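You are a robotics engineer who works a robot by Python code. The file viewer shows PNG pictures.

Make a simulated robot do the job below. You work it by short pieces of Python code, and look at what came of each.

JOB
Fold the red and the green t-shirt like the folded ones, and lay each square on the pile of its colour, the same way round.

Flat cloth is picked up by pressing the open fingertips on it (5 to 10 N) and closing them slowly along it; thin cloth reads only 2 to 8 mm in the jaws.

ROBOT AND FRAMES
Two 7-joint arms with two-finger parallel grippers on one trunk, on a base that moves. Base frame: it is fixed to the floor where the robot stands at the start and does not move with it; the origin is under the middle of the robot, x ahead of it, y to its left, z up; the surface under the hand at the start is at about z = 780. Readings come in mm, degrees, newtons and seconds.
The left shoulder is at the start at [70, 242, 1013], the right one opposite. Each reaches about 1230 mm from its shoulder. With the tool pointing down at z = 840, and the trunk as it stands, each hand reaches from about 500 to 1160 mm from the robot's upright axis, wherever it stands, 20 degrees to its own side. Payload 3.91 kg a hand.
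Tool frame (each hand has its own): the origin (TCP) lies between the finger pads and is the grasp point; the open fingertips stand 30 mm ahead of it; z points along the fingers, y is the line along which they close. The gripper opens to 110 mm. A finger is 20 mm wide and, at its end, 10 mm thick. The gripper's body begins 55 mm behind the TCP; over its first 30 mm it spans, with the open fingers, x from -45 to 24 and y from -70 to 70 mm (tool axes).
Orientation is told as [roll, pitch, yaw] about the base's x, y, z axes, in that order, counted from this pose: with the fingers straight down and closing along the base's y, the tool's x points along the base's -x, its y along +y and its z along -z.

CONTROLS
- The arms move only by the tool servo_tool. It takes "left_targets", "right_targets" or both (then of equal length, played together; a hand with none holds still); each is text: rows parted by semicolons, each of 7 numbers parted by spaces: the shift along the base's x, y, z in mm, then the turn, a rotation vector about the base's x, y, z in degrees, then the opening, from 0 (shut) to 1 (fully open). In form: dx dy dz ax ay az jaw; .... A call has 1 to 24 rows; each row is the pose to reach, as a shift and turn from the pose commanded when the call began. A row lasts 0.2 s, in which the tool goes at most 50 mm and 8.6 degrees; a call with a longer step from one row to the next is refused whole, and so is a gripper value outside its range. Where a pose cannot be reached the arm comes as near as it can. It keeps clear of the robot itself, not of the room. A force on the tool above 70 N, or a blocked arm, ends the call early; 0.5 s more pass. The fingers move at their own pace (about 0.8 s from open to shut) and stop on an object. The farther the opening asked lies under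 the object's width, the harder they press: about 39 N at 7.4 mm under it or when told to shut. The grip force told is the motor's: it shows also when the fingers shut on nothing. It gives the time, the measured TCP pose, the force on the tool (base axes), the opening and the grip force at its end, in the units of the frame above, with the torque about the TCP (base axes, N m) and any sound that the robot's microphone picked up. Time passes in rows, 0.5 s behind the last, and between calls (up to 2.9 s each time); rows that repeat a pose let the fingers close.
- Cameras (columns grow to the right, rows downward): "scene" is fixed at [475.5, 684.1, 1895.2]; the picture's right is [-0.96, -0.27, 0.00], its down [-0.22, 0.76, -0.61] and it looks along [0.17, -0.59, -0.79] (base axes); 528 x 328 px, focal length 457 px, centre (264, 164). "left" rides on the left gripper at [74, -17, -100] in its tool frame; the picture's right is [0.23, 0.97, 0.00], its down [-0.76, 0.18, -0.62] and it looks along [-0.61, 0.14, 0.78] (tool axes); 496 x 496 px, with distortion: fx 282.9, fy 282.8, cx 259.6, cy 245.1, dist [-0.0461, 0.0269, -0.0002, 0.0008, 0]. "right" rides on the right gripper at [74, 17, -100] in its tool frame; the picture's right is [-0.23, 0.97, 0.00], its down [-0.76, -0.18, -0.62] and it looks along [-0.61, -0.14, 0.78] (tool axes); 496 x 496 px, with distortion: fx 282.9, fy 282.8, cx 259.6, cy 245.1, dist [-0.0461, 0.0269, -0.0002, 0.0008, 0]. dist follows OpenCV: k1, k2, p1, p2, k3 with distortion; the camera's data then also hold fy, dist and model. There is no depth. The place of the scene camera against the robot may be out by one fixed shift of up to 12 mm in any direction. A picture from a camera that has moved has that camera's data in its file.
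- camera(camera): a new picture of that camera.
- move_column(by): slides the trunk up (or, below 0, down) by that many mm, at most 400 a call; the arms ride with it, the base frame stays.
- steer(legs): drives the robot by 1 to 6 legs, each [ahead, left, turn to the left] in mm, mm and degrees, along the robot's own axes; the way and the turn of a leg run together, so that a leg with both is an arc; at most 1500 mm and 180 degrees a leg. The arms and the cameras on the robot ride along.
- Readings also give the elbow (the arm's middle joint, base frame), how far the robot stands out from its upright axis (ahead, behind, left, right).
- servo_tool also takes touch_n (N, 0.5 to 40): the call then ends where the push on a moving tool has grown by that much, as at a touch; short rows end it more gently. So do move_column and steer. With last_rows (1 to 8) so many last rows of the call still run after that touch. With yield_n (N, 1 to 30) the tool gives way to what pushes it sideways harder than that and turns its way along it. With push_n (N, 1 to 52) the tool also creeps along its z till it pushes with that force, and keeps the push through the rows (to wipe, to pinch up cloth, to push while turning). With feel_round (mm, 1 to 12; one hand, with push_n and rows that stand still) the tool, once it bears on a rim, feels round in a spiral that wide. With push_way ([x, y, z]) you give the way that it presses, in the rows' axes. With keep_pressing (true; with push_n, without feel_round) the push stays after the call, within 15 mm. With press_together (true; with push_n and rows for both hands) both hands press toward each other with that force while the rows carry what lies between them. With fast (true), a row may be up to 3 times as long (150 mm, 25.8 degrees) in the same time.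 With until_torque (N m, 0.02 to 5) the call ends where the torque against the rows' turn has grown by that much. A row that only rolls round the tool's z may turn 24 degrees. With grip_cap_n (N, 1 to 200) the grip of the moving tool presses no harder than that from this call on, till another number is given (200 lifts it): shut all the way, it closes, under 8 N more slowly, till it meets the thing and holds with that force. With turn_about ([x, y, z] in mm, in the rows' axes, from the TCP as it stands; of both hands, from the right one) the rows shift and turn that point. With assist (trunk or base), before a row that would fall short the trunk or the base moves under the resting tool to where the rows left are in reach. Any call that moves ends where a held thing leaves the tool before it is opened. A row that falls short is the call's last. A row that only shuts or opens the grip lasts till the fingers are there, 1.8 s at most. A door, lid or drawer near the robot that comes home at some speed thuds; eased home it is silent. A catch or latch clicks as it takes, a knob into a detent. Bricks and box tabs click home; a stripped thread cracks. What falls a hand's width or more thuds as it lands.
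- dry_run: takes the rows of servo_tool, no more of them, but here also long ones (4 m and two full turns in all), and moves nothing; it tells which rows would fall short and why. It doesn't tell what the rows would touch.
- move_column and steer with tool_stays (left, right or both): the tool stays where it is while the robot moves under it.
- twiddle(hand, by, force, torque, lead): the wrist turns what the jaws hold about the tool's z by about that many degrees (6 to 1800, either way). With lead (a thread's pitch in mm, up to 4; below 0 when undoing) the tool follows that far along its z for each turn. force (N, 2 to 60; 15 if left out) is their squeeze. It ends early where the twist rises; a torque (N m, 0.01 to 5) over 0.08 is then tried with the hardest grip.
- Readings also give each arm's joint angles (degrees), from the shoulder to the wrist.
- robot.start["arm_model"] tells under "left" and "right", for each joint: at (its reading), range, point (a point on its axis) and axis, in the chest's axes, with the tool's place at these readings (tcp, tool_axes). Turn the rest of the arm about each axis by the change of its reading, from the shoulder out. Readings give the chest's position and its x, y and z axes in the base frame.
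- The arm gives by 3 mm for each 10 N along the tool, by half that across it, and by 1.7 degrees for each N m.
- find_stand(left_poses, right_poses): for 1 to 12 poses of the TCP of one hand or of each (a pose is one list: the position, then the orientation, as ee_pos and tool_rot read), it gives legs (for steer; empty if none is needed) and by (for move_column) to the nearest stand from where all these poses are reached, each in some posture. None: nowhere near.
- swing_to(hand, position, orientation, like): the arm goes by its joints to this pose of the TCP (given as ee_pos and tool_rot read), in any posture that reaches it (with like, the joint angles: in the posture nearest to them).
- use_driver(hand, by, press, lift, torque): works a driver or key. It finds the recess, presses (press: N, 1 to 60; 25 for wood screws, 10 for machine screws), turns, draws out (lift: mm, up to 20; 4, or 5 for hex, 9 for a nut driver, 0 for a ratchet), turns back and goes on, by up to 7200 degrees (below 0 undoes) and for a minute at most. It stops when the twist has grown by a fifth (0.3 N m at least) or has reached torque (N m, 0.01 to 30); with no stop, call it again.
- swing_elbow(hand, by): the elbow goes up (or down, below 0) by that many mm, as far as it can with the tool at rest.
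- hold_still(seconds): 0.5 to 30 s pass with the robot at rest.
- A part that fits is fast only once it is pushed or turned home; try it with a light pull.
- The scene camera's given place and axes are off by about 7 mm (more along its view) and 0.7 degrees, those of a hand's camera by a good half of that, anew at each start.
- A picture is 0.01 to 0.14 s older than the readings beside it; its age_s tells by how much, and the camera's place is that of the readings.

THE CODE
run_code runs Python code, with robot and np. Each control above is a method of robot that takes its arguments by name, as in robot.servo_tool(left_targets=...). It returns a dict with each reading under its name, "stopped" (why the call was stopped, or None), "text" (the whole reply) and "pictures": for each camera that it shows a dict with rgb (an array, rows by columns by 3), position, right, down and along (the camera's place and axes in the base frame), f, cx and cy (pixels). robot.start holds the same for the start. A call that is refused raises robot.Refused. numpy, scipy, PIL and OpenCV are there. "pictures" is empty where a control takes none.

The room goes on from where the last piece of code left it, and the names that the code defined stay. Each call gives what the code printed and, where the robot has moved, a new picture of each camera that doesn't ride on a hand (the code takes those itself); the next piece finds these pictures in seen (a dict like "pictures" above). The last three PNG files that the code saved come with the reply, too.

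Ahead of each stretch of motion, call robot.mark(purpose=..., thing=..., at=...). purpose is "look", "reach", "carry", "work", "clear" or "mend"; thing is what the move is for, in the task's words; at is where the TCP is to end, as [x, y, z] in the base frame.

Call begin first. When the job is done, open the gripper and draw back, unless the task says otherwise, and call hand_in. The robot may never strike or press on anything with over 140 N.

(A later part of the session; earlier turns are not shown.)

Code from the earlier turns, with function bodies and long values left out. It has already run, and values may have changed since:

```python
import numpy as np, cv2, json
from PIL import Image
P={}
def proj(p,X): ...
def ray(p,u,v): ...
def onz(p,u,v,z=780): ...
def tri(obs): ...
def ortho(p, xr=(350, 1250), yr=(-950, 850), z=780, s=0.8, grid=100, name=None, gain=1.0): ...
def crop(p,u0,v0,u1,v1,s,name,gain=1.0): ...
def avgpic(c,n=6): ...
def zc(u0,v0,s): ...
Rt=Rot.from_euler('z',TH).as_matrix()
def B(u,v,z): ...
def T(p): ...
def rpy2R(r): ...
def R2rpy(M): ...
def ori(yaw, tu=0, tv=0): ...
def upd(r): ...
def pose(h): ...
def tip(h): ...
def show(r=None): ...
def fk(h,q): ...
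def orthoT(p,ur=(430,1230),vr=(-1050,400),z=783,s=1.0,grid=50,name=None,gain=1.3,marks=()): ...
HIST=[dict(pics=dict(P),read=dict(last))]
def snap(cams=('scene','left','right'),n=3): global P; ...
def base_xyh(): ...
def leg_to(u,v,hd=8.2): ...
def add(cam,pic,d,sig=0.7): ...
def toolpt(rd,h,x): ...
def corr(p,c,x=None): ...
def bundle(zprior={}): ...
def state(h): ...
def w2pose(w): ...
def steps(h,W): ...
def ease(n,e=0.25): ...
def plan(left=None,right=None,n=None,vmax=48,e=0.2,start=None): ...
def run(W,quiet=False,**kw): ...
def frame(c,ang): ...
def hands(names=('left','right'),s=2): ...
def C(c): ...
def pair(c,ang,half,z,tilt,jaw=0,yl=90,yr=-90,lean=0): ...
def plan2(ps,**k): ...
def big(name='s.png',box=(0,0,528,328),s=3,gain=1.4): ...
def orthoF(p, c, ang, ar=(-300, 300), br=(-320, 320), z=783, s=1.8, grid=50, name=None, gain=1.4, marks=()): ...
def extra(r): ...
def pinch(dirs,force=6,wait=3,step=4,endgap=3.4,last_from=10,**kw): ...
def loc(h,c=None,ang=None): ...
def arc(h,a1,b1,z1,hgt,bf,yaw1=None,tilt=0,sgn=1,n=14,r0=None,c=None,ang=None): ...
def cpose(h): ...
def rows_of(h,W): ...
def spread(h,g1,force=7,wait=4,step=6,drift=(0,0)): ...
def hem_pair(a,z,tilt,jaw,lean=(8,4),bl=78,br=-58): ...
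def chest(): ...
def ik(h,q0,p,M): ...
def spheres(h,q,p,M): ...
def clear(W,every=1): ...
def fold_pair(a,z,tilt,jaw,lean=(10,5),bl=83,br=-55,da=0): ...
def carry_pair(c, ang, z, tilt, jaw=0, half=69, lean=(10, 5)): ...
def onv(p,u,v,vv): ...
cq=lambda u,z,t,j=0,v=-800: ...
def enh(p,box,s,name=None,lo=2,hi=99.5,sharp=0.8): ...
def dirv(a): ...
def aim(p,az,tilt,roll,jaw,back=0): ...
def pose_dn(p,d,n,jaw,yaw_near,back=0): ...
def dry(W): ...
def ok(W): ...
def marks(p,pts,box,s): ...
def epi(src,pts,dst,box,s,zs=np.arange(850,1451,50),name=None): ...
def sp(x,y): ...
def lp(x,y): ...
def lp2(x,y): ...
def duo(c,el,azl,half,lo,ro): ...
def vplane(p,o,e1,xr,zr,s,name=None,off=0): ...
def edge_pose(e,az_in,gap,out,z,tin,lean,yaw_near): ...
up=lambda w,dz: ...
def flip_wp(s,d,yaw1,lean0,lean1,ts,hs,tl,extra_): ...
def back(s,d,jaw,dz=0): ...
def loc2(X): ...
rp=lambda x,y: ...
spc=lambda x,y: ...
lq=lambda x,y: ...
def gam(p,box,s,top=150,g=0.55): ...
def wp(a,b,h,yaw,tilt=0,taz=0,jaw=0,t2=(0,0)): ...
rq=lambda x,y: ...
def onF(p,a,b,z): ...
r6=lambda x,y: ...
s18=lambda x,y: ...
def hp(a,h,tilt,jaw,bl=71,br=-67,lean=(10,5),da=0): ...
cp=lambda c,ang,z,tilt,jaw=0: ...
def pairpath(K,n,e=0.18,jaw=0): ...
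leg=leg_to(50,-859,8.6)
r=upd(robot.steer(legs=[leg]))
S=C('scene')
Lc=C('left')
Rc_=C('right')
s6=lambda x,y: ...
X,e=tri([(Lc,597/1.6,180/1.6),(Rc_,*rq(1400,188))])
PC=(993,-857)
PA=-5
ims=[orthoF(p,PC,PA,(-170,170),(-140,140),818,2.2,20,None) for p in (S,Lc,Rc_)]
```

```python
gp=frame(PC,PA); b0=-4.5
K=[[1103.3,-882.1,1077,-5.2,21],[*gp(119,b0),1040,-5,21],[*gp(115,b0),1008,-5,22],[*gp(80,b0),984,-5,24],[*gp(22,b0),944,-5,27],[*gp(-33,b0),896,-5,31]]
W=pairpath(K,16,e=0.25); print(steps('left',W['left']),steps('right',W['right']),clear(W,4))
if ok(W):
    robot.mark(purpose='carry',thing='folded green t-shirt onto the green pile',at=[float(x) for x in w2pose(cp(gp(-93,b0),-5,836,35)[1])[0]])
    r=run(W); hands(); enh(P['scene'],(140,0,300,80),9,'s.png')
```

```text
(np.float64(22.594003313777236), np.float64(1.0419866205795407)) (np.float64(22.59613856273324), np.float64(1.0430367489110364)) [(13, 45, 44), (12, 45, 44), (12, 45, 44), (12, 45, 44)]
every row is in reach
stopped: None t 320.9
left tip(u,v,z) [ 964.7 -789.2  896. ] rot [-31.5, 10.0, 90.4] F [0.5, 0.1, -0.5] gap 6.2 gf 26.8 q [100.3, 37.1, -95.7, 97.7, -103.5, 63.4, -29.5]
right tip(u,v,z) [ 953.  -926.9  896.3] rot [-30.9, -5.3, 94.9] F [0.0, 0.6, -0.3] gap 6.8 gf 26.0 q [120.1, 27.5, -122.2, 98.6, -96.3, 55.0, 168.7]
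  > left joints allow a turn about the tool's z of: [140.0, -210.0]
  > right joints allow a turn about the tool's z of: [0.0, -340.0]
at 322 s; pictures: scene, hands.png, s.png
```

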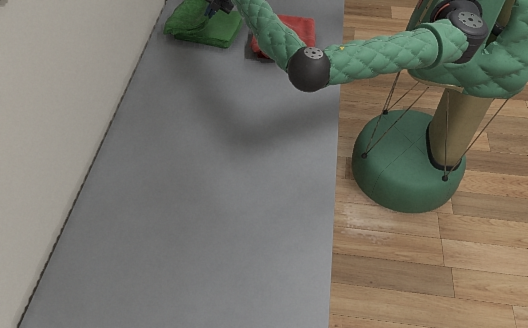

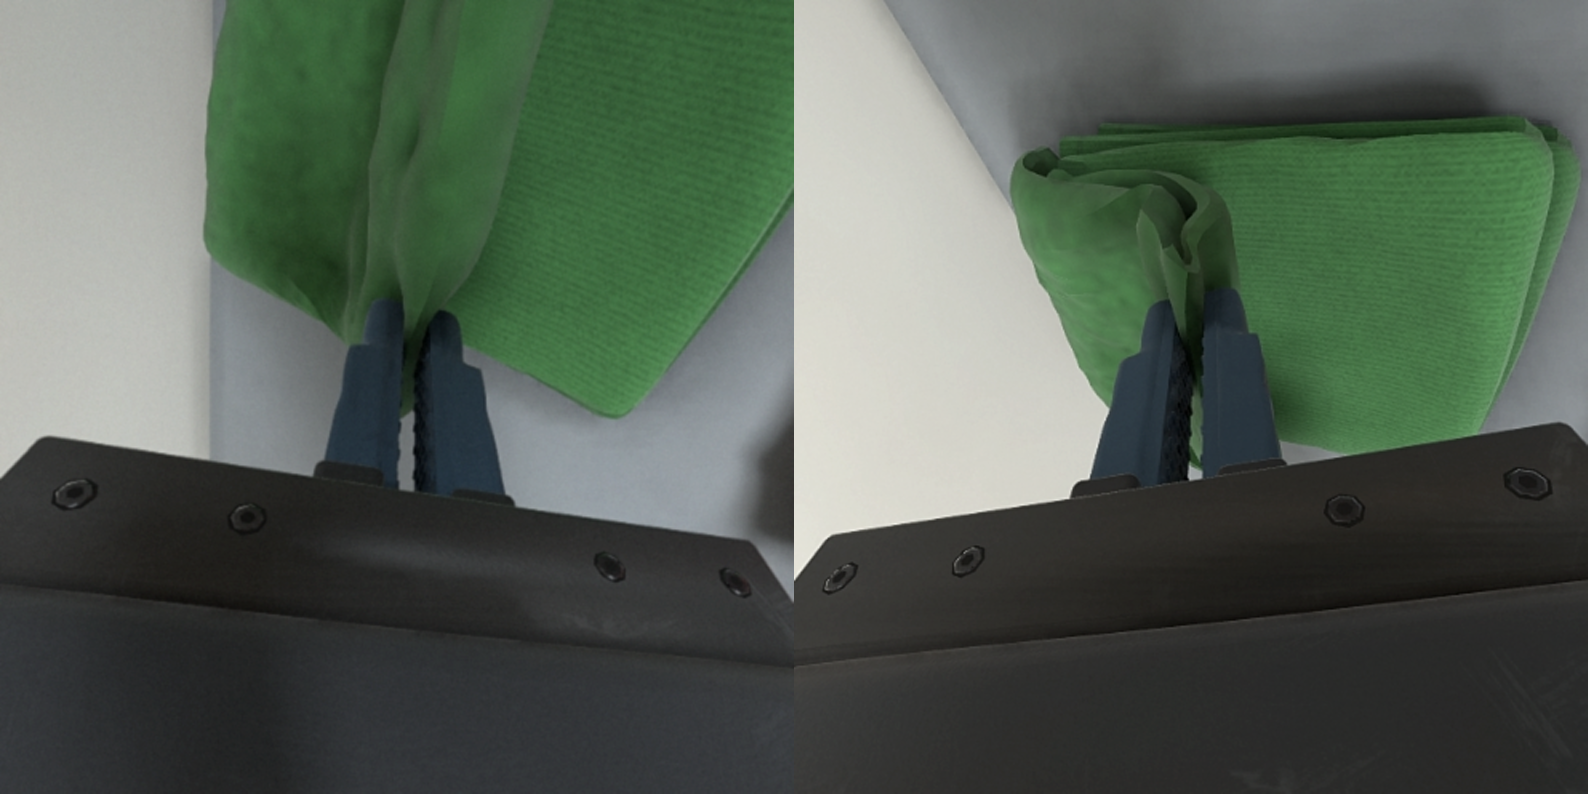

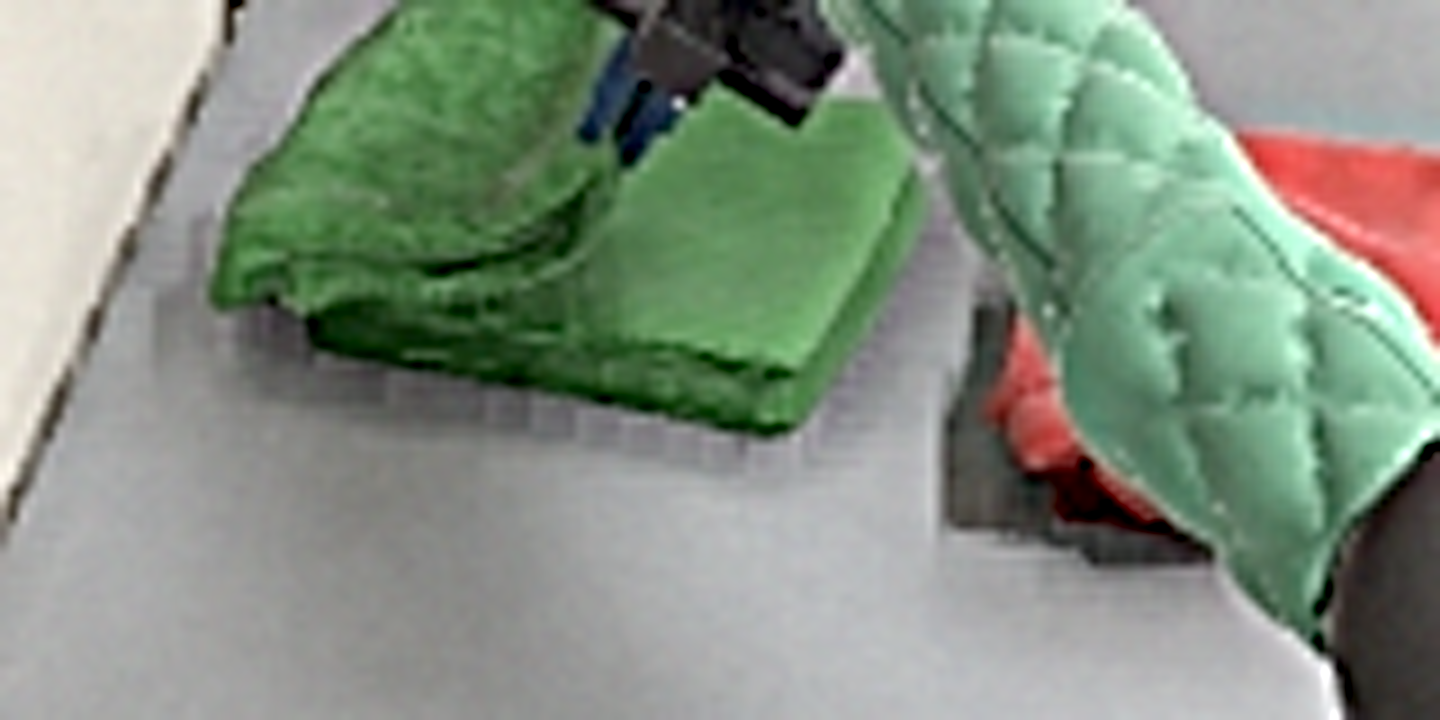

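```python
K=[[*gp(-33,b0),896,-5,31],[*gp(-58,b0),897,-5,31],[*gp(-80,b0),887,-5,31],[*gp(-92,b0),862,-5,32],[*gp(-96,b0),840,-5,33]]
W=pairpath(K,10,e=0.25); print(steps('left',W['left']),clear(W,4))
if ok(W):
    r=run(W); hands(); enh(P['scene'],(140,0,300,80),9,'s.png')
```

```text
(np.float64(13.187840401610526), np.float64(0.5638722237990716)) [(12, 45, 44), (12, 45, 44, 'ik', 10), (12, 45, 44, 'ik', 30)]
every row is in reach
stopped: None t 326.0
left tip(u,v,z) [ 902.6 -786.5  840.1] rot [-33.0, 9.7, 90.3] F [0.0, 0.4, 0.1] gap 6.2 gf 27.2 q [97.7, 40.9, -97.8, 108.1, -112.3, 62.1, -20.6]
right tip(u,v,z) [ 890.4 -921.7  840.1] rot [-33.3, -5.1, 94.4] F [0.1, 0.0, 0.1] gap 6.8 gf 26.3 q [96.2, 35.9, -95.6, 108.9, -118.7, 75.3, 173.3]
  > left joints allow a turn about the tool's z of: [160.0, -240.0]
  > right joints allow a turn about the tool's z of: [0.0, -360.0]
at 326 s; pictures: scene, hands.png, s.png
```

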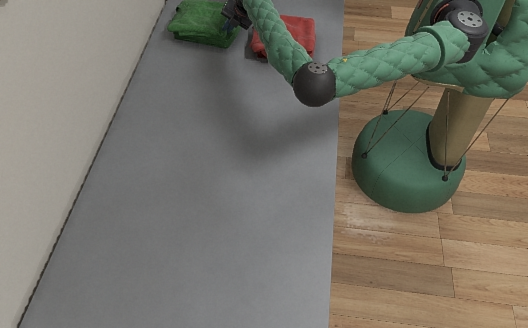

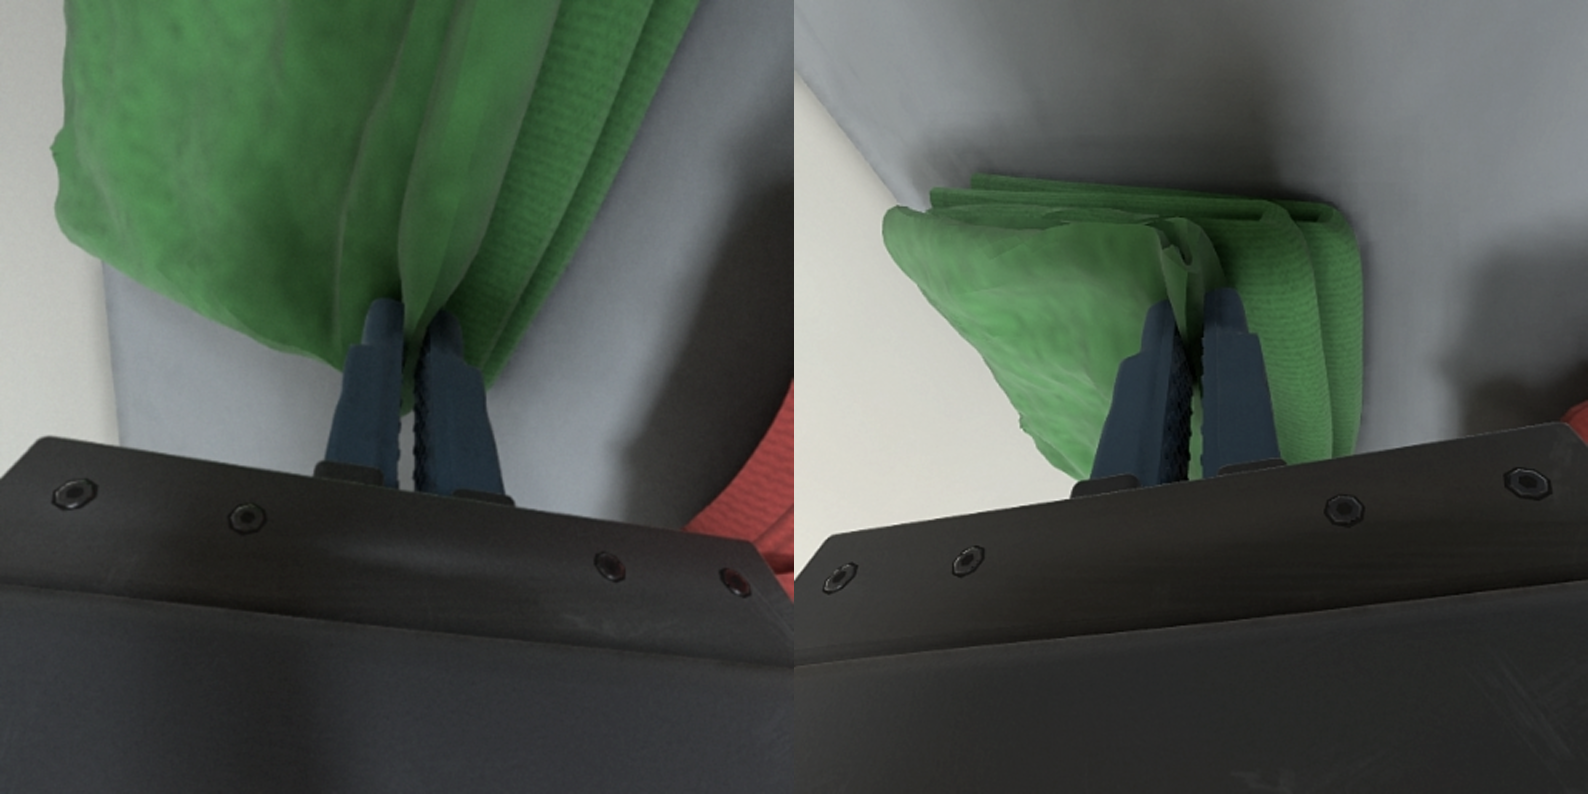

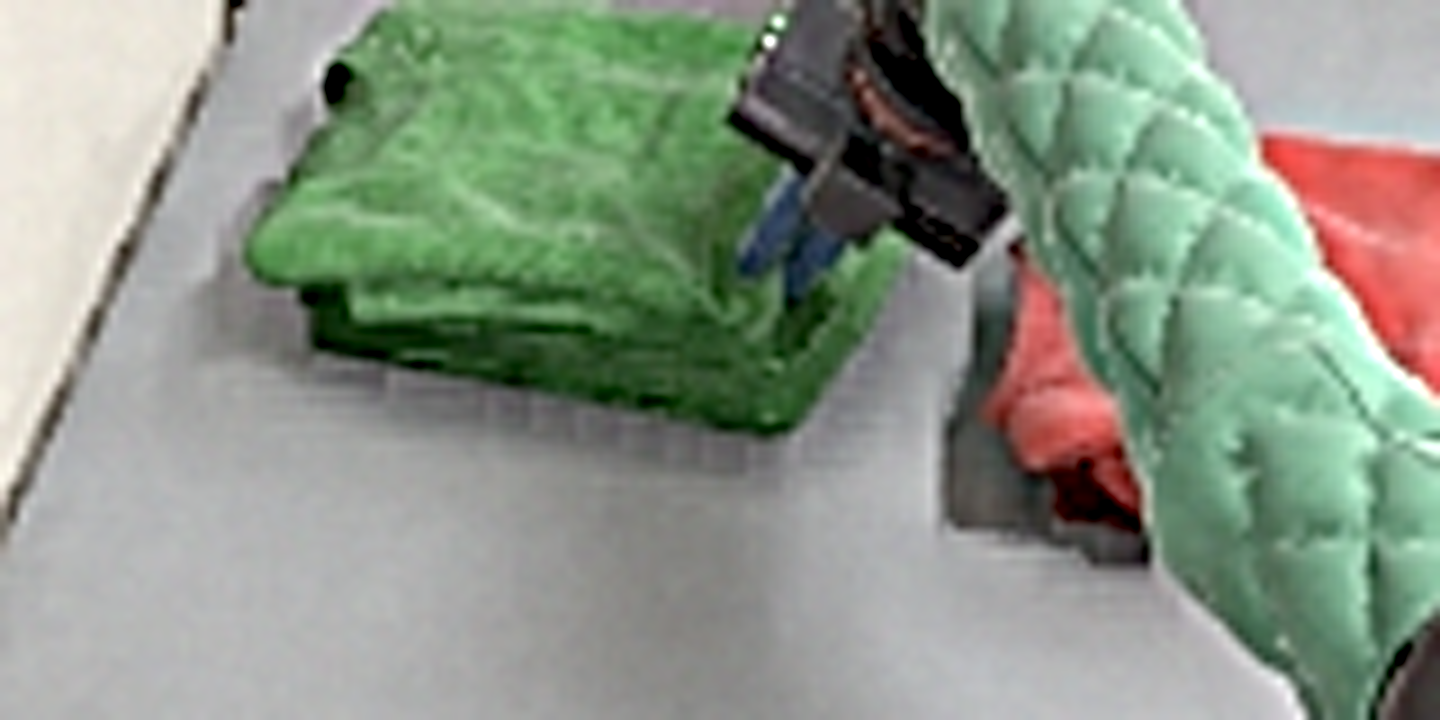

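```python
snap(n=8);S=C('scene');Lc=C('left');Rc_=C('right')
s9=lambda x,y:(140+x/9-.44,y/9-.44)
def locP(X): d=np.array(X[:2])-PC; return np.round([d@dirv(PA),d@dirv(PA+90),*X[2:]],1)
for nme,o in [('left shoulder',[(S,*s9(252,255)),(Lc,58/1.6,212/1.6)]),('right shoulder',[(S,*s9(385,14)),(Rc_,*rq(886,215))]),('pile far right',[(corr(HIST[-4]['pics']['scene'],'scene'),*s6(370,28)),(Rc_,*rq(932,192))])]:
    X,e=tri(o); print(nme,locP(T(X)),np.round(e,1))
ims=[orthoF(p,PC,PA,(-170,170),(-140,140),z,2.2,20,None) for p,z in ((S,835),(Lc,815),(Rc_,815))]
Image.fromarray(np.clip(np.hstack(ims)*1.2,0,255).astype(np.uint8)).save('a.png')
```

```text
left shoulder [123.9  90.8 834.6] [2.9 2.9]
right shoulder [130.7 -99.8 820.5] [1.3 1.3]
pile far right [  96.2 -105.4  806. ] [2.6 2.6]
at 326 s; pictures: a.png
```

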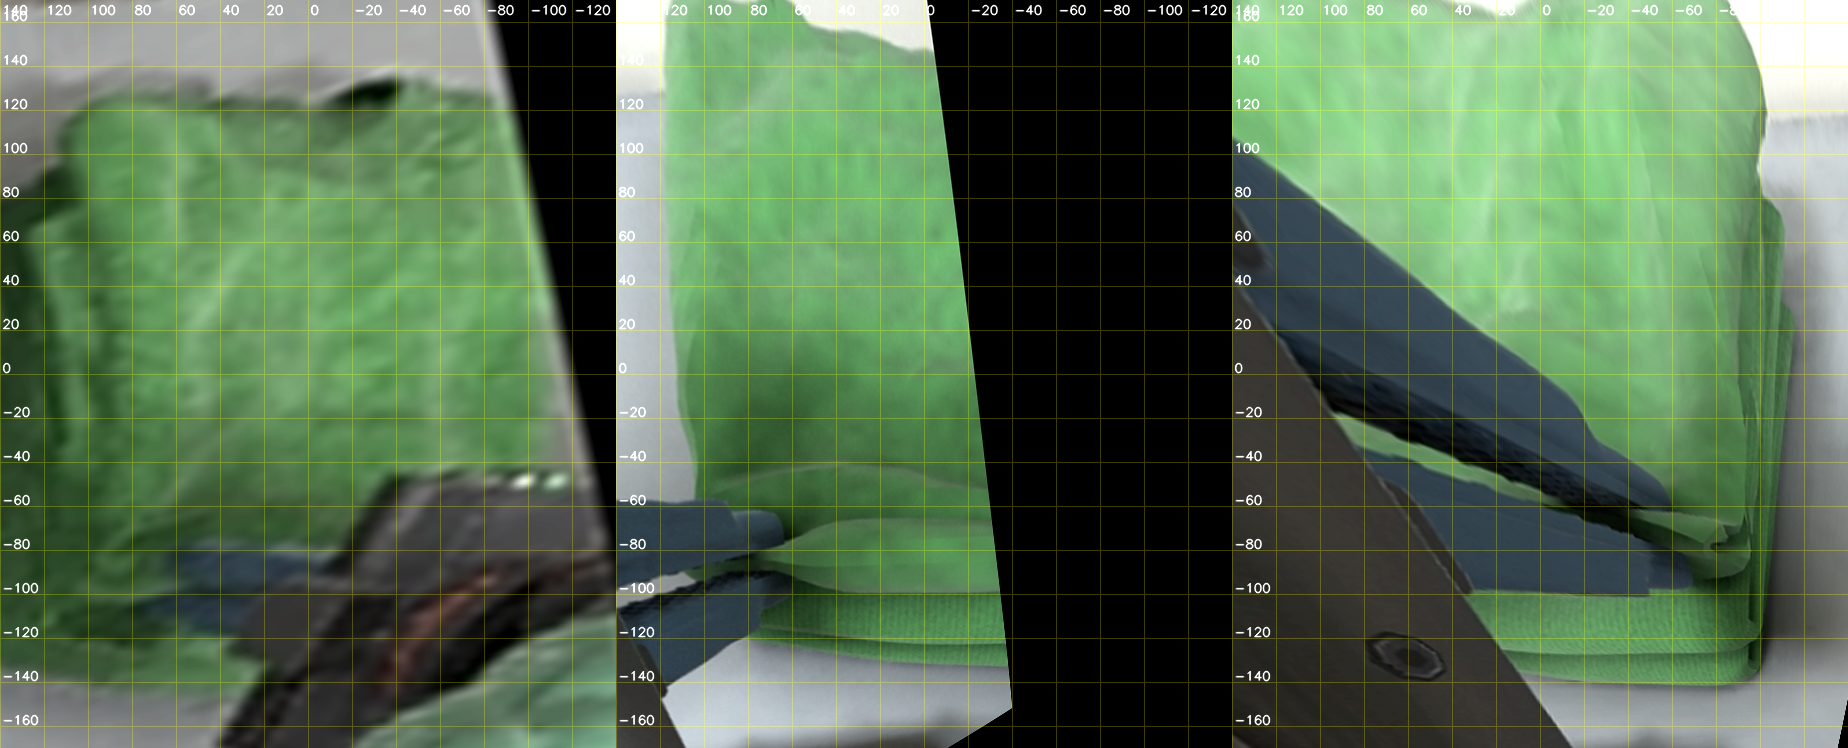

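```python
K=[[*gp(-96,b0),840,-5,33],[*gp(-104,b0),839,-5,33],[*gp(-111,b0),836,-5,33]]
W=pairpath(K,4,e=0.3)
p1=cp(gp(-111,b0),-5,840,32,25)
ps=[cp(gp(-134,b0),-5,852,29,27),cp(gp(-150,b0),-5,885,22,30),cp(gp(-105,b0),-5,935,10,36)]
Wa=plan2([p1],n=3,e=0.01,start={'left':W['left'][-1],'right':W['right'][-1]}); Wb=plan2(ps,start={'left':np.array(p1[0]),'right':np.array(p1[1])},vmax=22,e=0.25)
W2={h:np.vstack([Wa[h],Wb[h]]) for h in Wa}; Wall={h:np.vstack([W[h],W2[h]]) for h in W}; print(len(Wall['left']))
if ok(Wall):
    r=run(W)
    if not r['stopped']:
        robot.mark(purpose='clear',thing='folded green t-shirt on its pile',at=[float(x) for x in w2pose(ps[-1][1])[0]])
        r=run(W2)
    hands(); enh(P['scene'],(140,0,300,80),9,'s.png')
```

```text
16
every row is in reach
stopped: None t 327.2
left tip(u,v,z) [ 888.5 -784.1  836.4] rot [-33.7, 10.1, 90.2] F [1.0, 0.4, 1.2] gap 6.2 gf 27.2 q [98.0, 42.0, -98.5, 110.5, -113.7, 61.5, -18.6]
right tip(u,v,z) [ 876.3 -919.4  836.1] rot [-33.2, -5.0, 95.0] F [0.6, 0.1, 0.2] gap 6.8 gf 25.8 q [93.7, 36.4, -92.8, 110.7, -120.1, 77.5, 173.1]
  > left joints allow a turn about the tool's z of: [160.0, -240.0]
  > right joints allow a turn about the tool's z of: [0.0, -360.0]
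stopped: None t 330.2
left tip(u,v,z) [ 893.2 -784.2  934.9] rot [-10.0, 10.3, 92.2] F [0.0, 0.4, -0.5] gap 35.3 gf 0.1 q [103.8, 36.4, -93.4, 95.6, -81.0, 79.1, -35.7]
right tip(u,v,z) [ 881.9 -920.5  934.7] rot [-10.1, -5.7, 93.3] F [-0.1, 0.3, -0.2] gap 35.6 gf 0.1 q [98.1, 32.7, -85.1, 96.7, -90.1, 89.2, 159.6]
  > left joints allow a turn about the tool's z of: [130.0, -210.0]
  > right joints allow a turn about the tool's z of: [10.0, -330.0]
at 330 s; pictures: scene, hands.png, s.png
```

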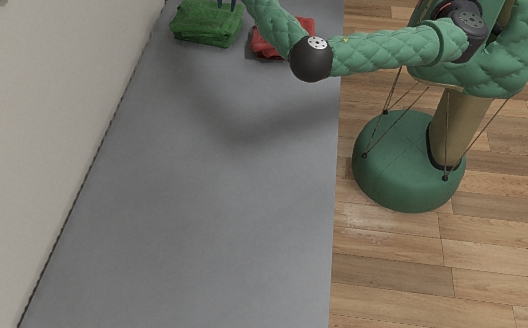

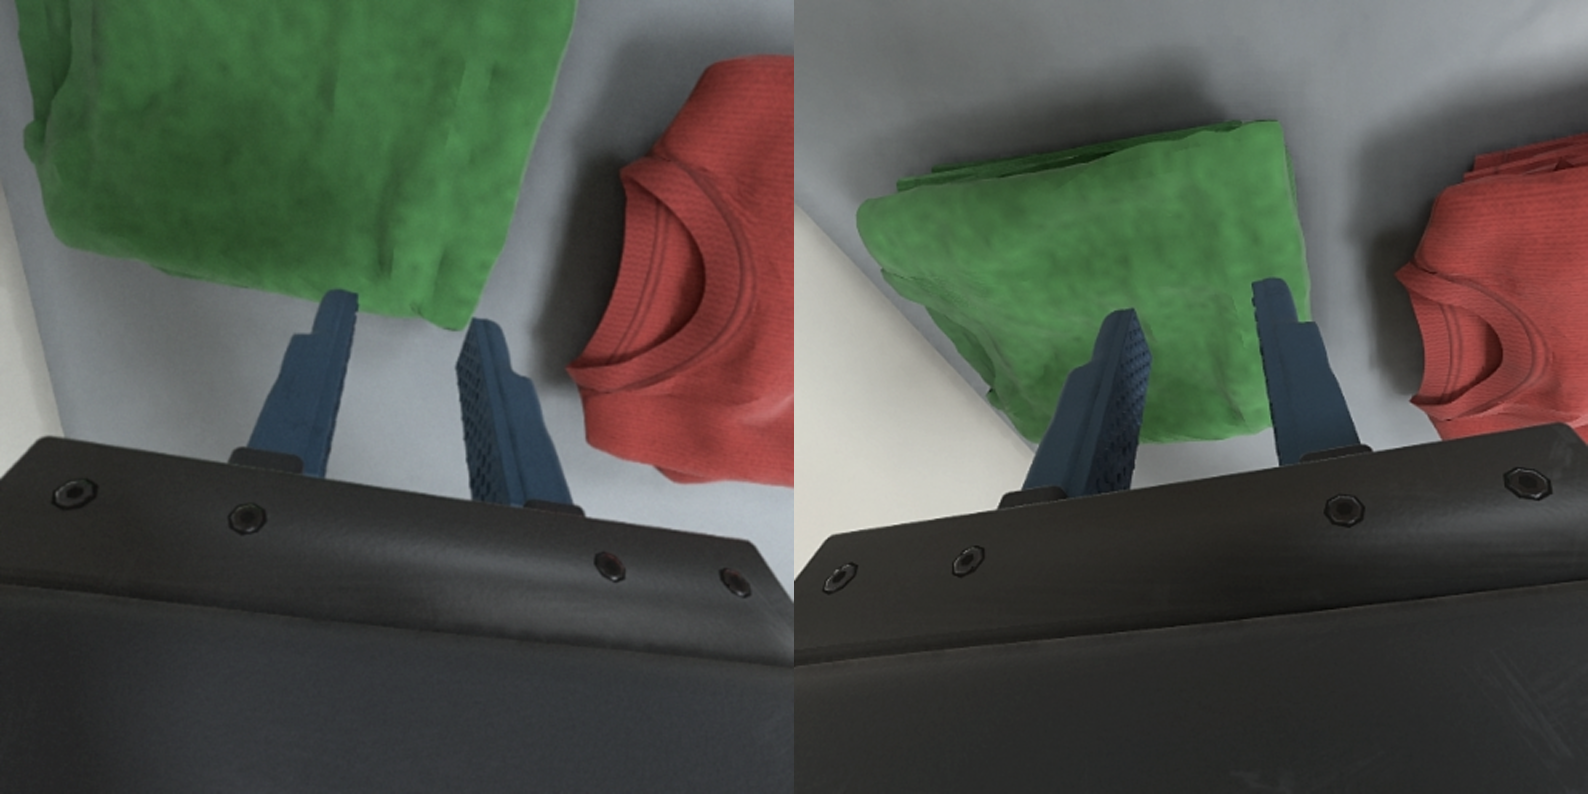

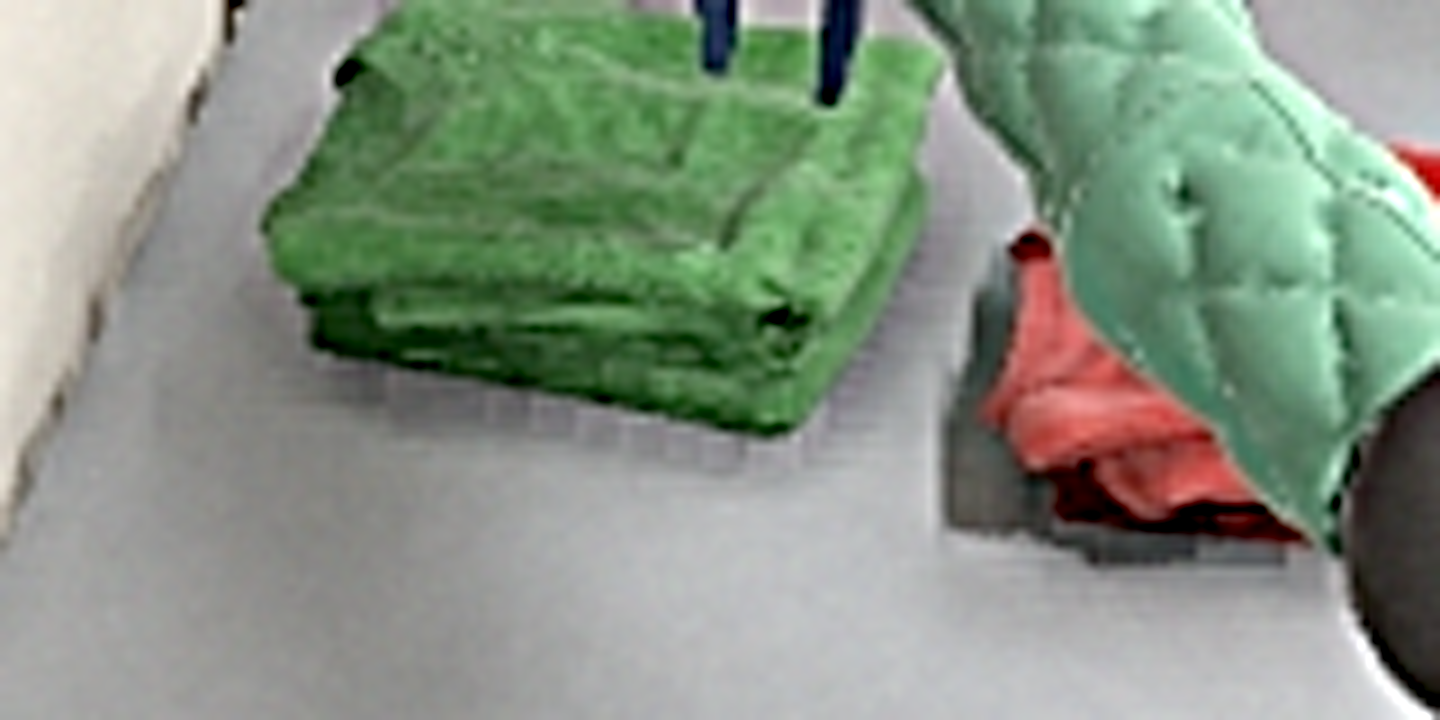

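```python
snap(n=8);S=C('scene');Lc=C('left');Rc_=C('right')
ims=[orthoF(p,PC,PA,(-170,170),(-140,140),z,2.2,20,None) for p,z in ((S,832),(Lc,832),(Rc_,832))]
Image.fromarray(np.clip(np.hstack(ims)*1.2,0,255).astype(np.uint8)).save('a.png')
Image.fromarray(np.hstack([enh(Lc,(0,0,200,200),4),enh(Rc_,(20,60,220,260),4)])).save('b.png')
for nme,o in [('fold right',[(S,*s9(940,48)),(Rc_,*rq(1281,122))]),('fold left',[(S,*s9(800,310)),(Lc,460/1.6,329/1.6)]),('right shoulder',[(S,*s9(395,8)),(Rc_,*rq(860,212))]),('left shoulder',[(S,*s9(280,265)),(Lc,62/1.6,240/1.6)]),('left collar tip',[(Rc_,*rq(990,392)),(Lc,26/1.6,135/1.6)]),('right collar tip',[(Rc_,*rq(882,271)),(S,*s9(342,70))])]:
    X,e=tri(o); print(nme,locP(T(X)),np.round(e,1))
```

```text
fold right [-129.8  -98.7  842.2] [3.4 3.4]
fold left [-119.9   89.8  842.4] [4.9 4.9]
right shoulder [122.1 -97.9 822.9] [4.8 4.8]
left shoulder [106.4 101.3 837. ] [0.4 0.4]
left collar tip [126.3  53.1 826.2] [3. 3.]
right collar tip [137.7 -59.3 819.2] [0.2 0.2]
at 330 s; pictures: a.png, b.png
```

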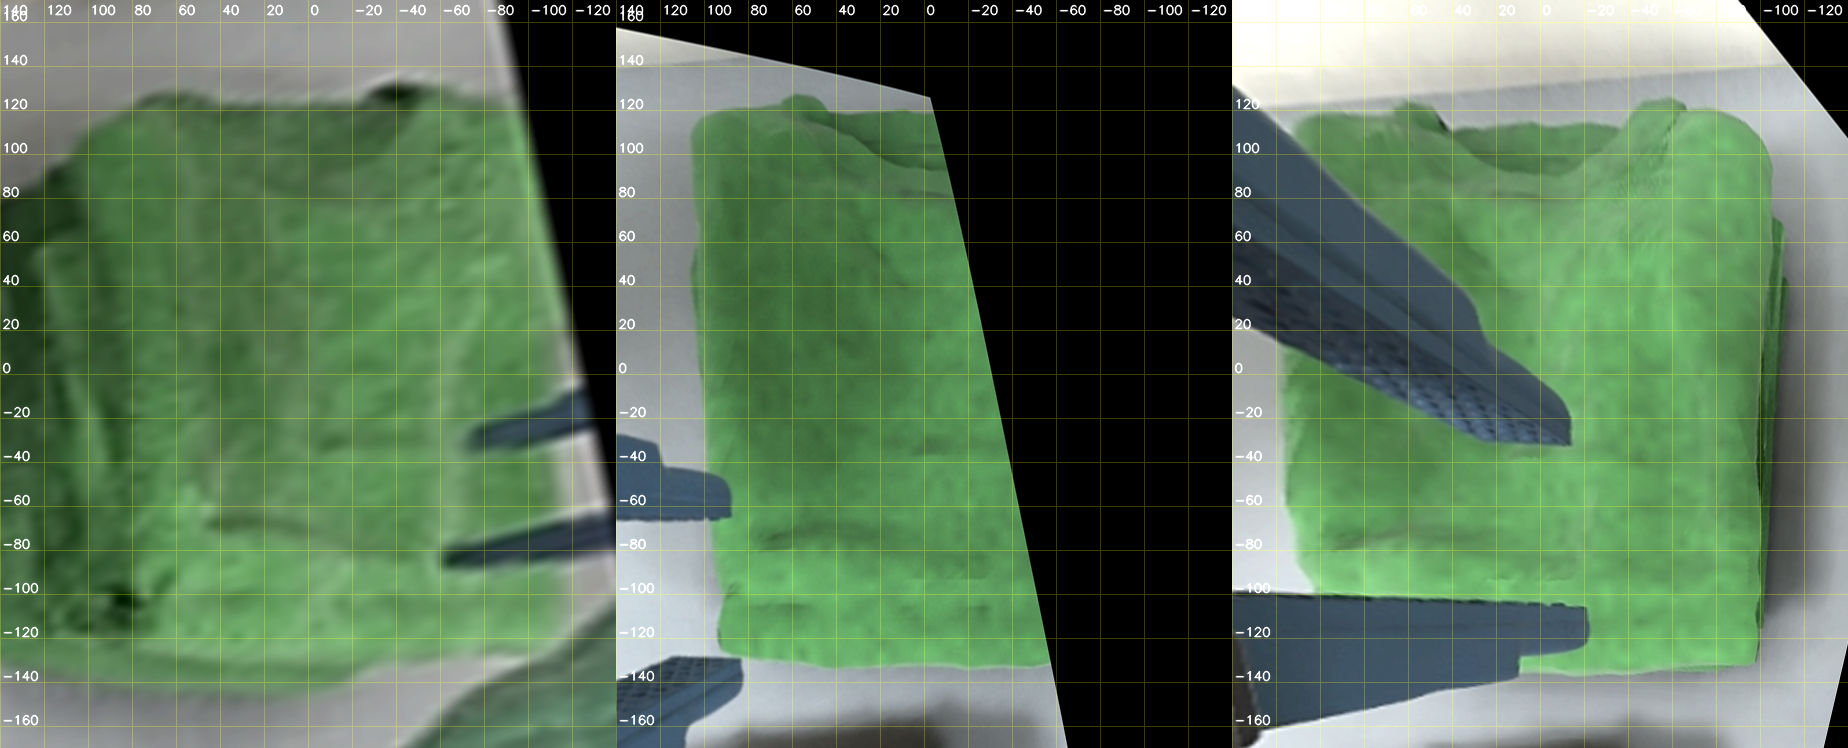

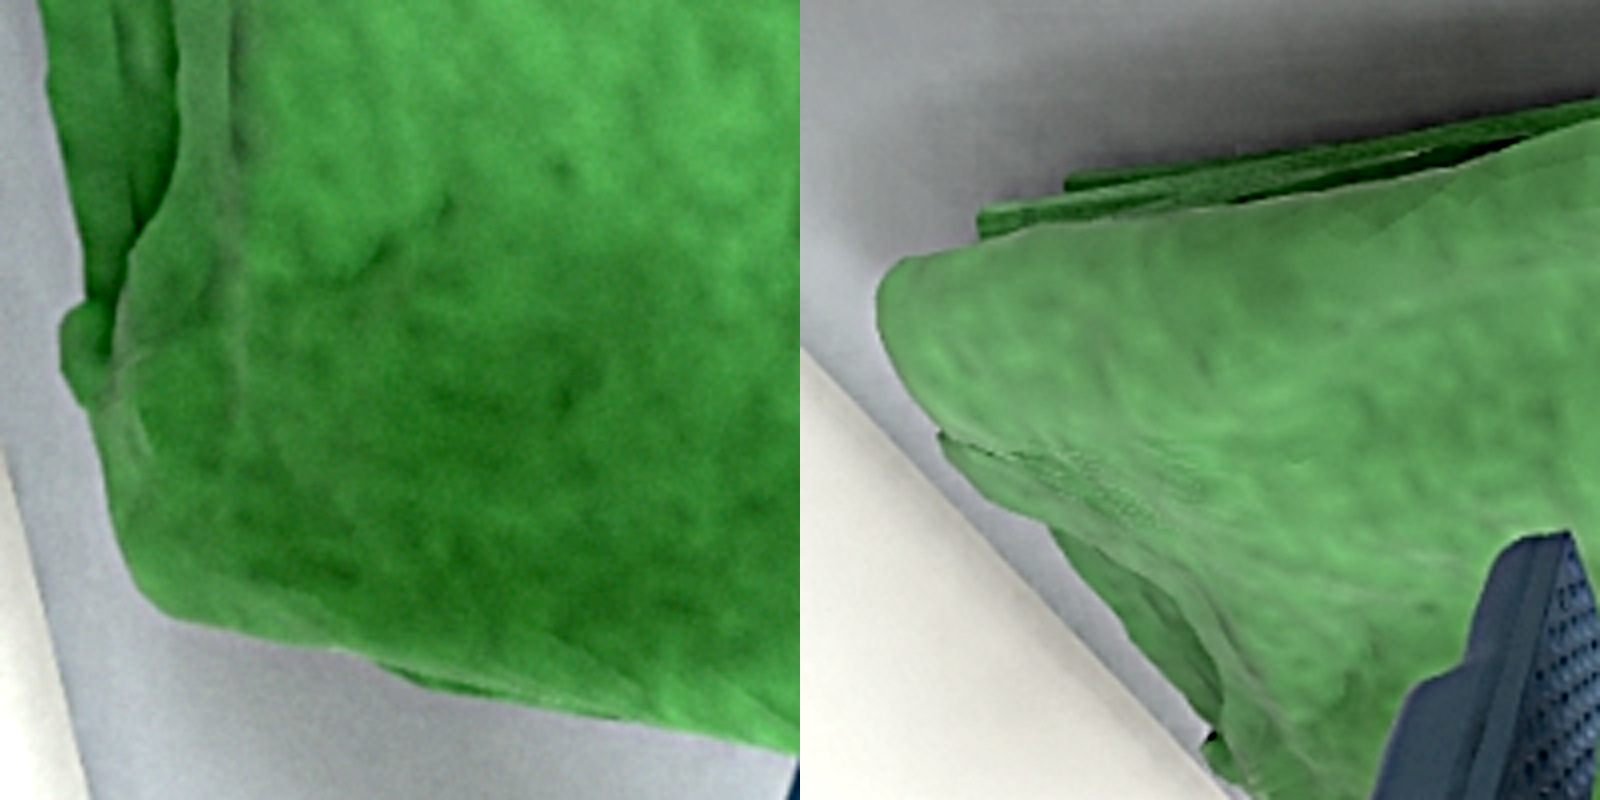

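```python
def hmap(p1,p2,c,ang,ar,br,zs,s=1.0,win=25):
    g=frame(c,ang); aa=np.arange(ar[1],ar[0],-1/s); bb=np.arange(br[1],br[0],-1/s)
    UV=np.array(c)+aa[:,None,None]*dirv(ang)+bb[None,:,None]*dirv(ang+90)
    best=np.full(UV.shape[:2],-9.); bz=np.zeros(UV.shape[:2]); k=int(win*s)|1
    G=[np.log(p['rgb'].astype(np.float32).sum(2)+10) for p in(p1,p2)]
    for z in zs:
        X=np.concatenate([UV,np.full(UV.shape[:2]+(1,),float(z))],2)@Rt.T; I=[]
        for p,g_ in zip((p1,p2),G):
            uv=proj(p,X).astype(np.float32); im=cv2.remap(g_,uv[...,0],uv[...,1],cv2.INTER_LINEAR)
            I.append(cv2.GaussianBlur(im,(0,0),1.0*s)-cv2.GaussianBlur(im,(0,0),5*s))
        bl=lambda x:cv2.blur(x,(k,k)); n=bl(I[0]*I[1])/np.sqrt(bl(I[0]**2)*bl(I[1]**2)+1e-12)
        m=n>best; best[m]=n[m]; bz[m]=z
    return aa,bb,bz,best
aa,bb,bz,sc=hmap(Lc,Rc_,PC,PA,(-140,140),(-110,110),np.arange(800,870,1.5),win=31)
print('b   ',*[f'{b:5.0f}' for b in bb[10::20]])
for i in range(10,len(aa),20): print(f'{aa[i]:4.0f}',*[f'{z:5.0f}' if s_>0.5 else '    .' for z,s_ in zip(bz[i,10::20],sc[i,10::20])])
```

```text
b      100    80    60    40    20     0   -20   -40   -60   -80  -100
 130   808   820     .     .   814     .     .     .     .     .     .
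 110     .   838     .     .     .     .     .     .     .     .     .
  90     .     .     .     .     .     .     .     .     .     .     .
  70     .     .     .     .     .     .     .     .     .     .     .
  50     .     .     .     .     .     .     .     .     .     .     .
  30     .     .     .     .     .     .     .     .     .     .     .
  10     .     .     .     .     .     .     .     .     .     .     .
 -10     .     .     .     .     .     .     .     .     .     .     .
 -30   851   851     .     .     .     .     .     .     .     .     .
 -50     .     .     .   806     .     .     .     .     .     .     .
 -70     .     .   845   814     .     .     .     .     .     .     .
 -90     .     .   846     .     .     .     .     .     .     .     .
-110     .     .   852   854     .     .     .     .     .     .     .
-130     .     .     .     .     .     .   858     .     .     .     .
at 330 s; pictures: none, as the robot has not moved
```

```python
def pat(g,ang,a,z,jaw,bl=72,br=-76,lean=(8,4),tilt=0):
    a_=dirv(ang); b_=dirv(ang+90)
    return [*g(a,bl),z,90+ang,*(tilt*a_-lean[0]*b_),jaw],[*g(a,br),z,-270+ang,*(tilt*a_+lean[1]*b_),jaw]
ps=[pat(gp,PA,-91,875,36),pat(gp,PA,-90,833,36)]
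W=plan2(ps,vmax=26,e=0.3); print(len(W['left']),clear(W,2))
if ok(W):
    robot.mark(purpose='work',thing='folded green t-shirt: pat it flat on the pile',at=[float(x) for x in w2pose(ps[-1][1])[0]])
    r=run(W,quiet=True)
    row='; '.join([f'0 0 0 0 0 0 {36/110:.4f}']*5)
    r=upd(robot.servo_tool(left_targets=row,right_targets=row,push_n=5)); show(r)
    hands(); enh(P['scene'],(140,0,300,80),9,'s.png')
```

```text
6 [(13, 45, 44), (14, 45, 44), (14, 45, 44)]
every row is in reach
stopped: None t 333.4
left tip(u,v,z) [ 910.3 -777.8  831.6] rot [-0.1, 8.2, 93.4] F [-0.5, 0.5, 4.8] gap 35.3 gf 0.6 q [97.9, 33.2, -96.7, 88.8, -78.6, 81.1, -40.1]
right tip(u,v,z) [ 896.6 -925.   831.1] rot [0.0, -3.9, 93.4] F [0.2, 0.2, 3.8] gap 35.6 gf 0.1 q [92.3, 30.6, -88.2, 90.2, -86.9, 89.1, 154.5]
at 333 s; pictures: scene, hands.png, s.png
```

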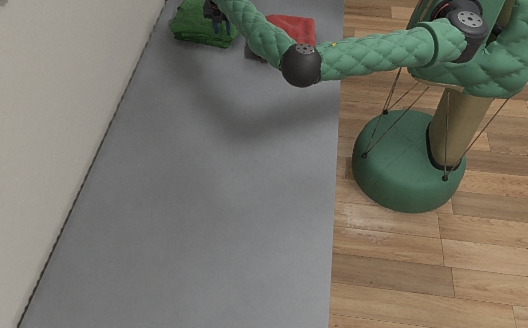

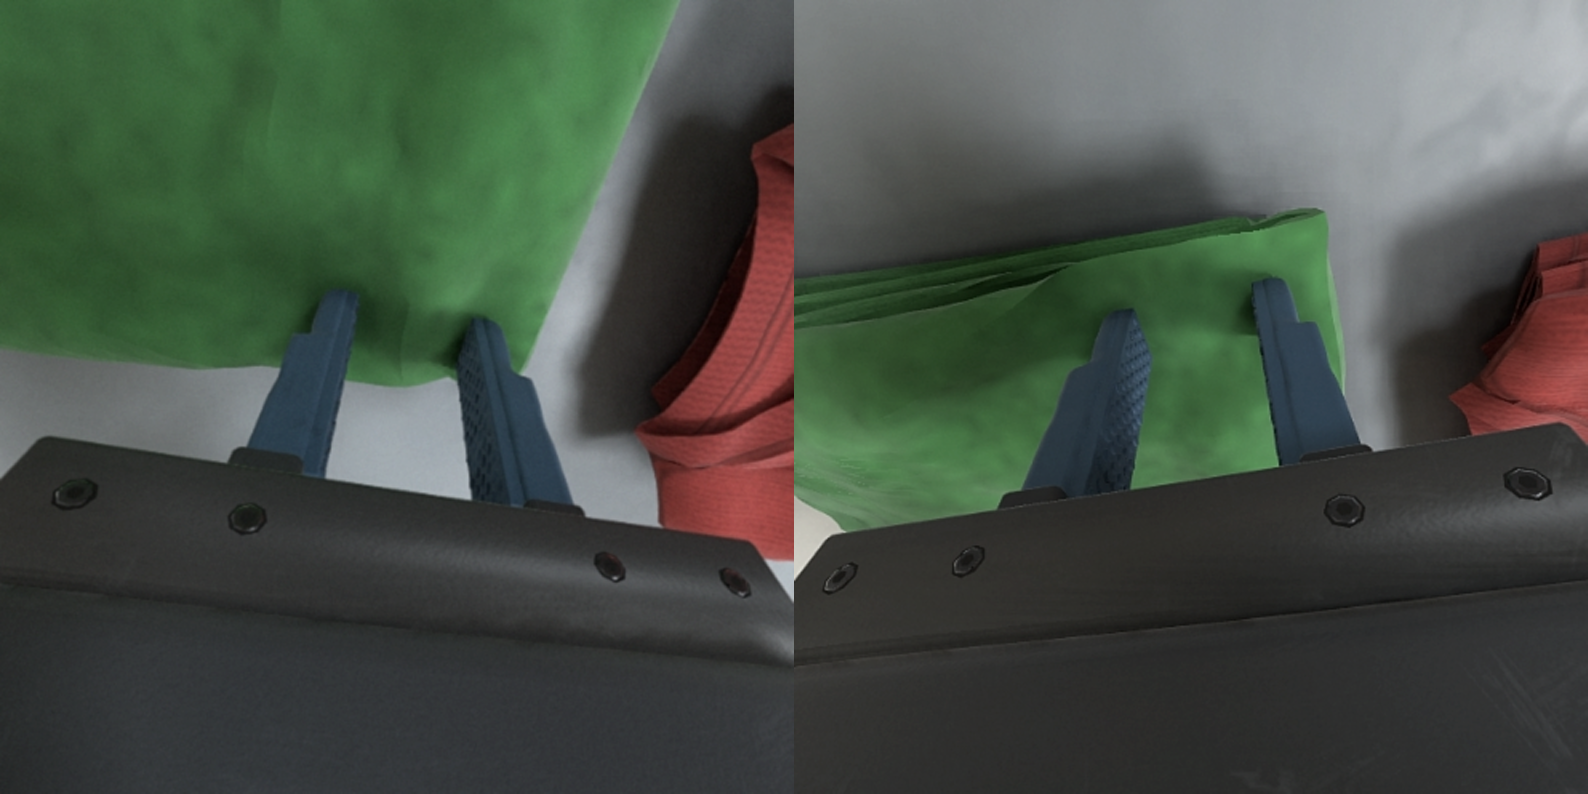

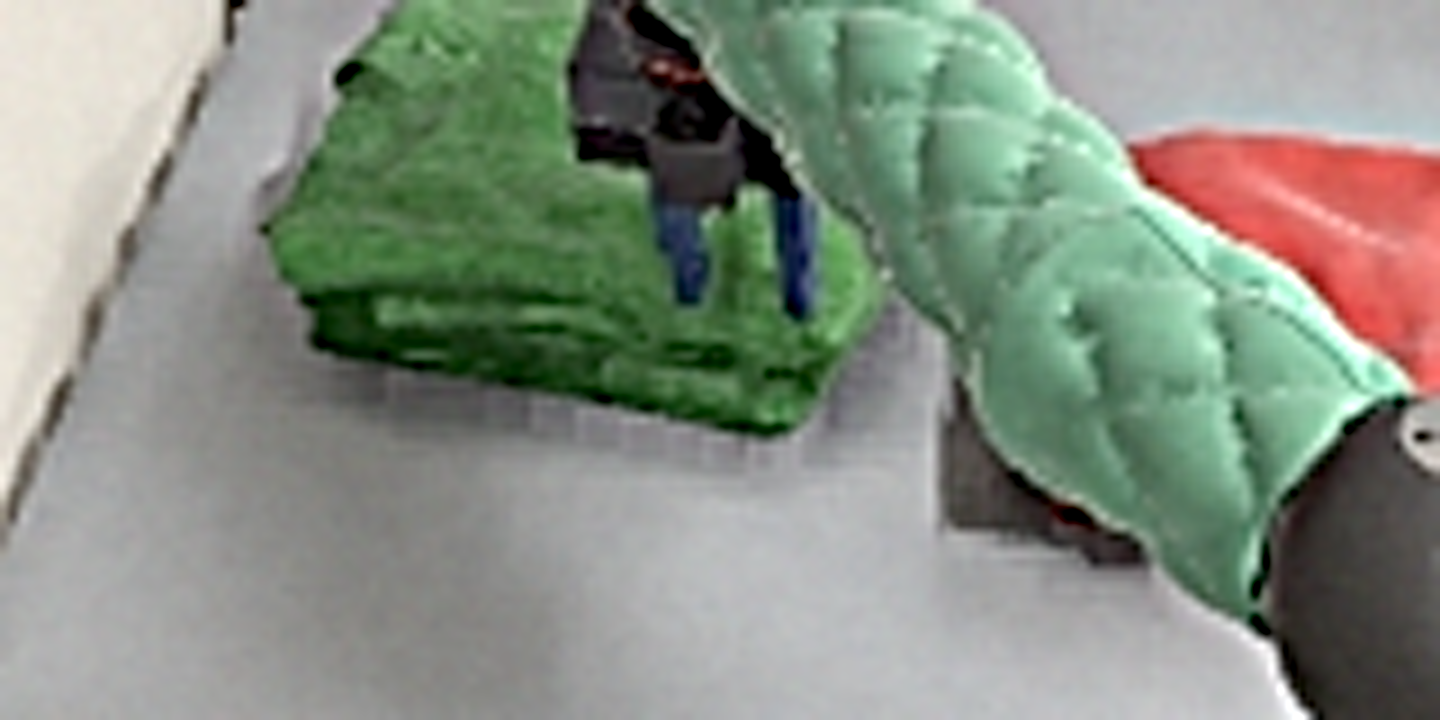

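```python
ps=[pat(gp,PA,-84,862,38),pat(gp,PA,-30,880,46),pat(gp,PA,24,862,52),pat(gp,PA,28,831,52)]
W=plan2(ps,vmax=28,e=0.25); W={h:np.vstack([w,w[-1:]]) for h,w in W.items()}
RC=(688,-797); gr_=frame(RC,0)
ps2=[pat(gp,PA,26,868,52),pat(gp,PA,-60,960,46),pat(gr_,0,40,985,36,bl=95,br=-85,lean=(10,6),tilt=0)]
W2=plan2(ps2,start={'left':np.array(ps[-1][0]),'right':np.array(ps[-1][1])},vmax=40,e=0.25)
print(len(W['left']),len(W2['left']))
if ok({h:np.vstack([W[h],W2[h]]) for h in W}):
    r=run(W)
    if not r['stopped']:
        robot.mark(purpose='reach',thing='folded red t-shirt, corner that sticks out',at=[float(x) for x in w2pose(ps2[-1][0])[0]])
        r=run(W2)
    hands(); enh(P['scene'],(150,0,340,80),8,'s.png')
```

```text
11 14
every row is in reach
stopped: None t 336.1
left tip(u,v,z) [1027.1 -788.   832. ] rot [0.1, 7.9, 93.1] F [-0.8, 0.0, 3.9] gap 52.1 gf 0.2 q [96.5, 23.0, -96.3, 66.2, -77.2, 83.7, -52.7]
right tip(u,v,z) [1014.6 -935.   832.2] rot [0.3, -4.0, 93.0] F [-0.4, 0.1, 2.1] gap 52.1 gf 0.1 q [92.1, 22.8, -87.8, 68.8, -87.0, 90.0, 141.2]
  > left joints allow a turn about the tool's z of: [110.0, -230.0]
  > right joints allow a turn about the tool's z of: [30.0, -310.0]
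stopped: None t 339.4
left tip(u,v,z) [ 728.3 -701.5  985.4] rot [-0.1, 9.8, 97.9] F [0.5, -0.3, -0.6] gap 37.2 gf 0.0 q [108.6, 49.8, -90.5, 113.5, -69.8, 88.6, -25.4]
right tip(u,v,z) [ 727.9 -881.5  984.2] rot [0.0, -5.9, 98.1] F [0.4, 0.1, -0.2] gap 37.2 gf 0.2 q [100.7, 33.4, -80.9, 109.3, -75.7, 95.0, 168.1]
  > left joints allow a turn about the tool's z of: [150.0, -220.0]
  > right joints allow a turn about the tool's z of: [10.0, -340.0]
at 339 s; pictures: scene, hands.png, s.png
```

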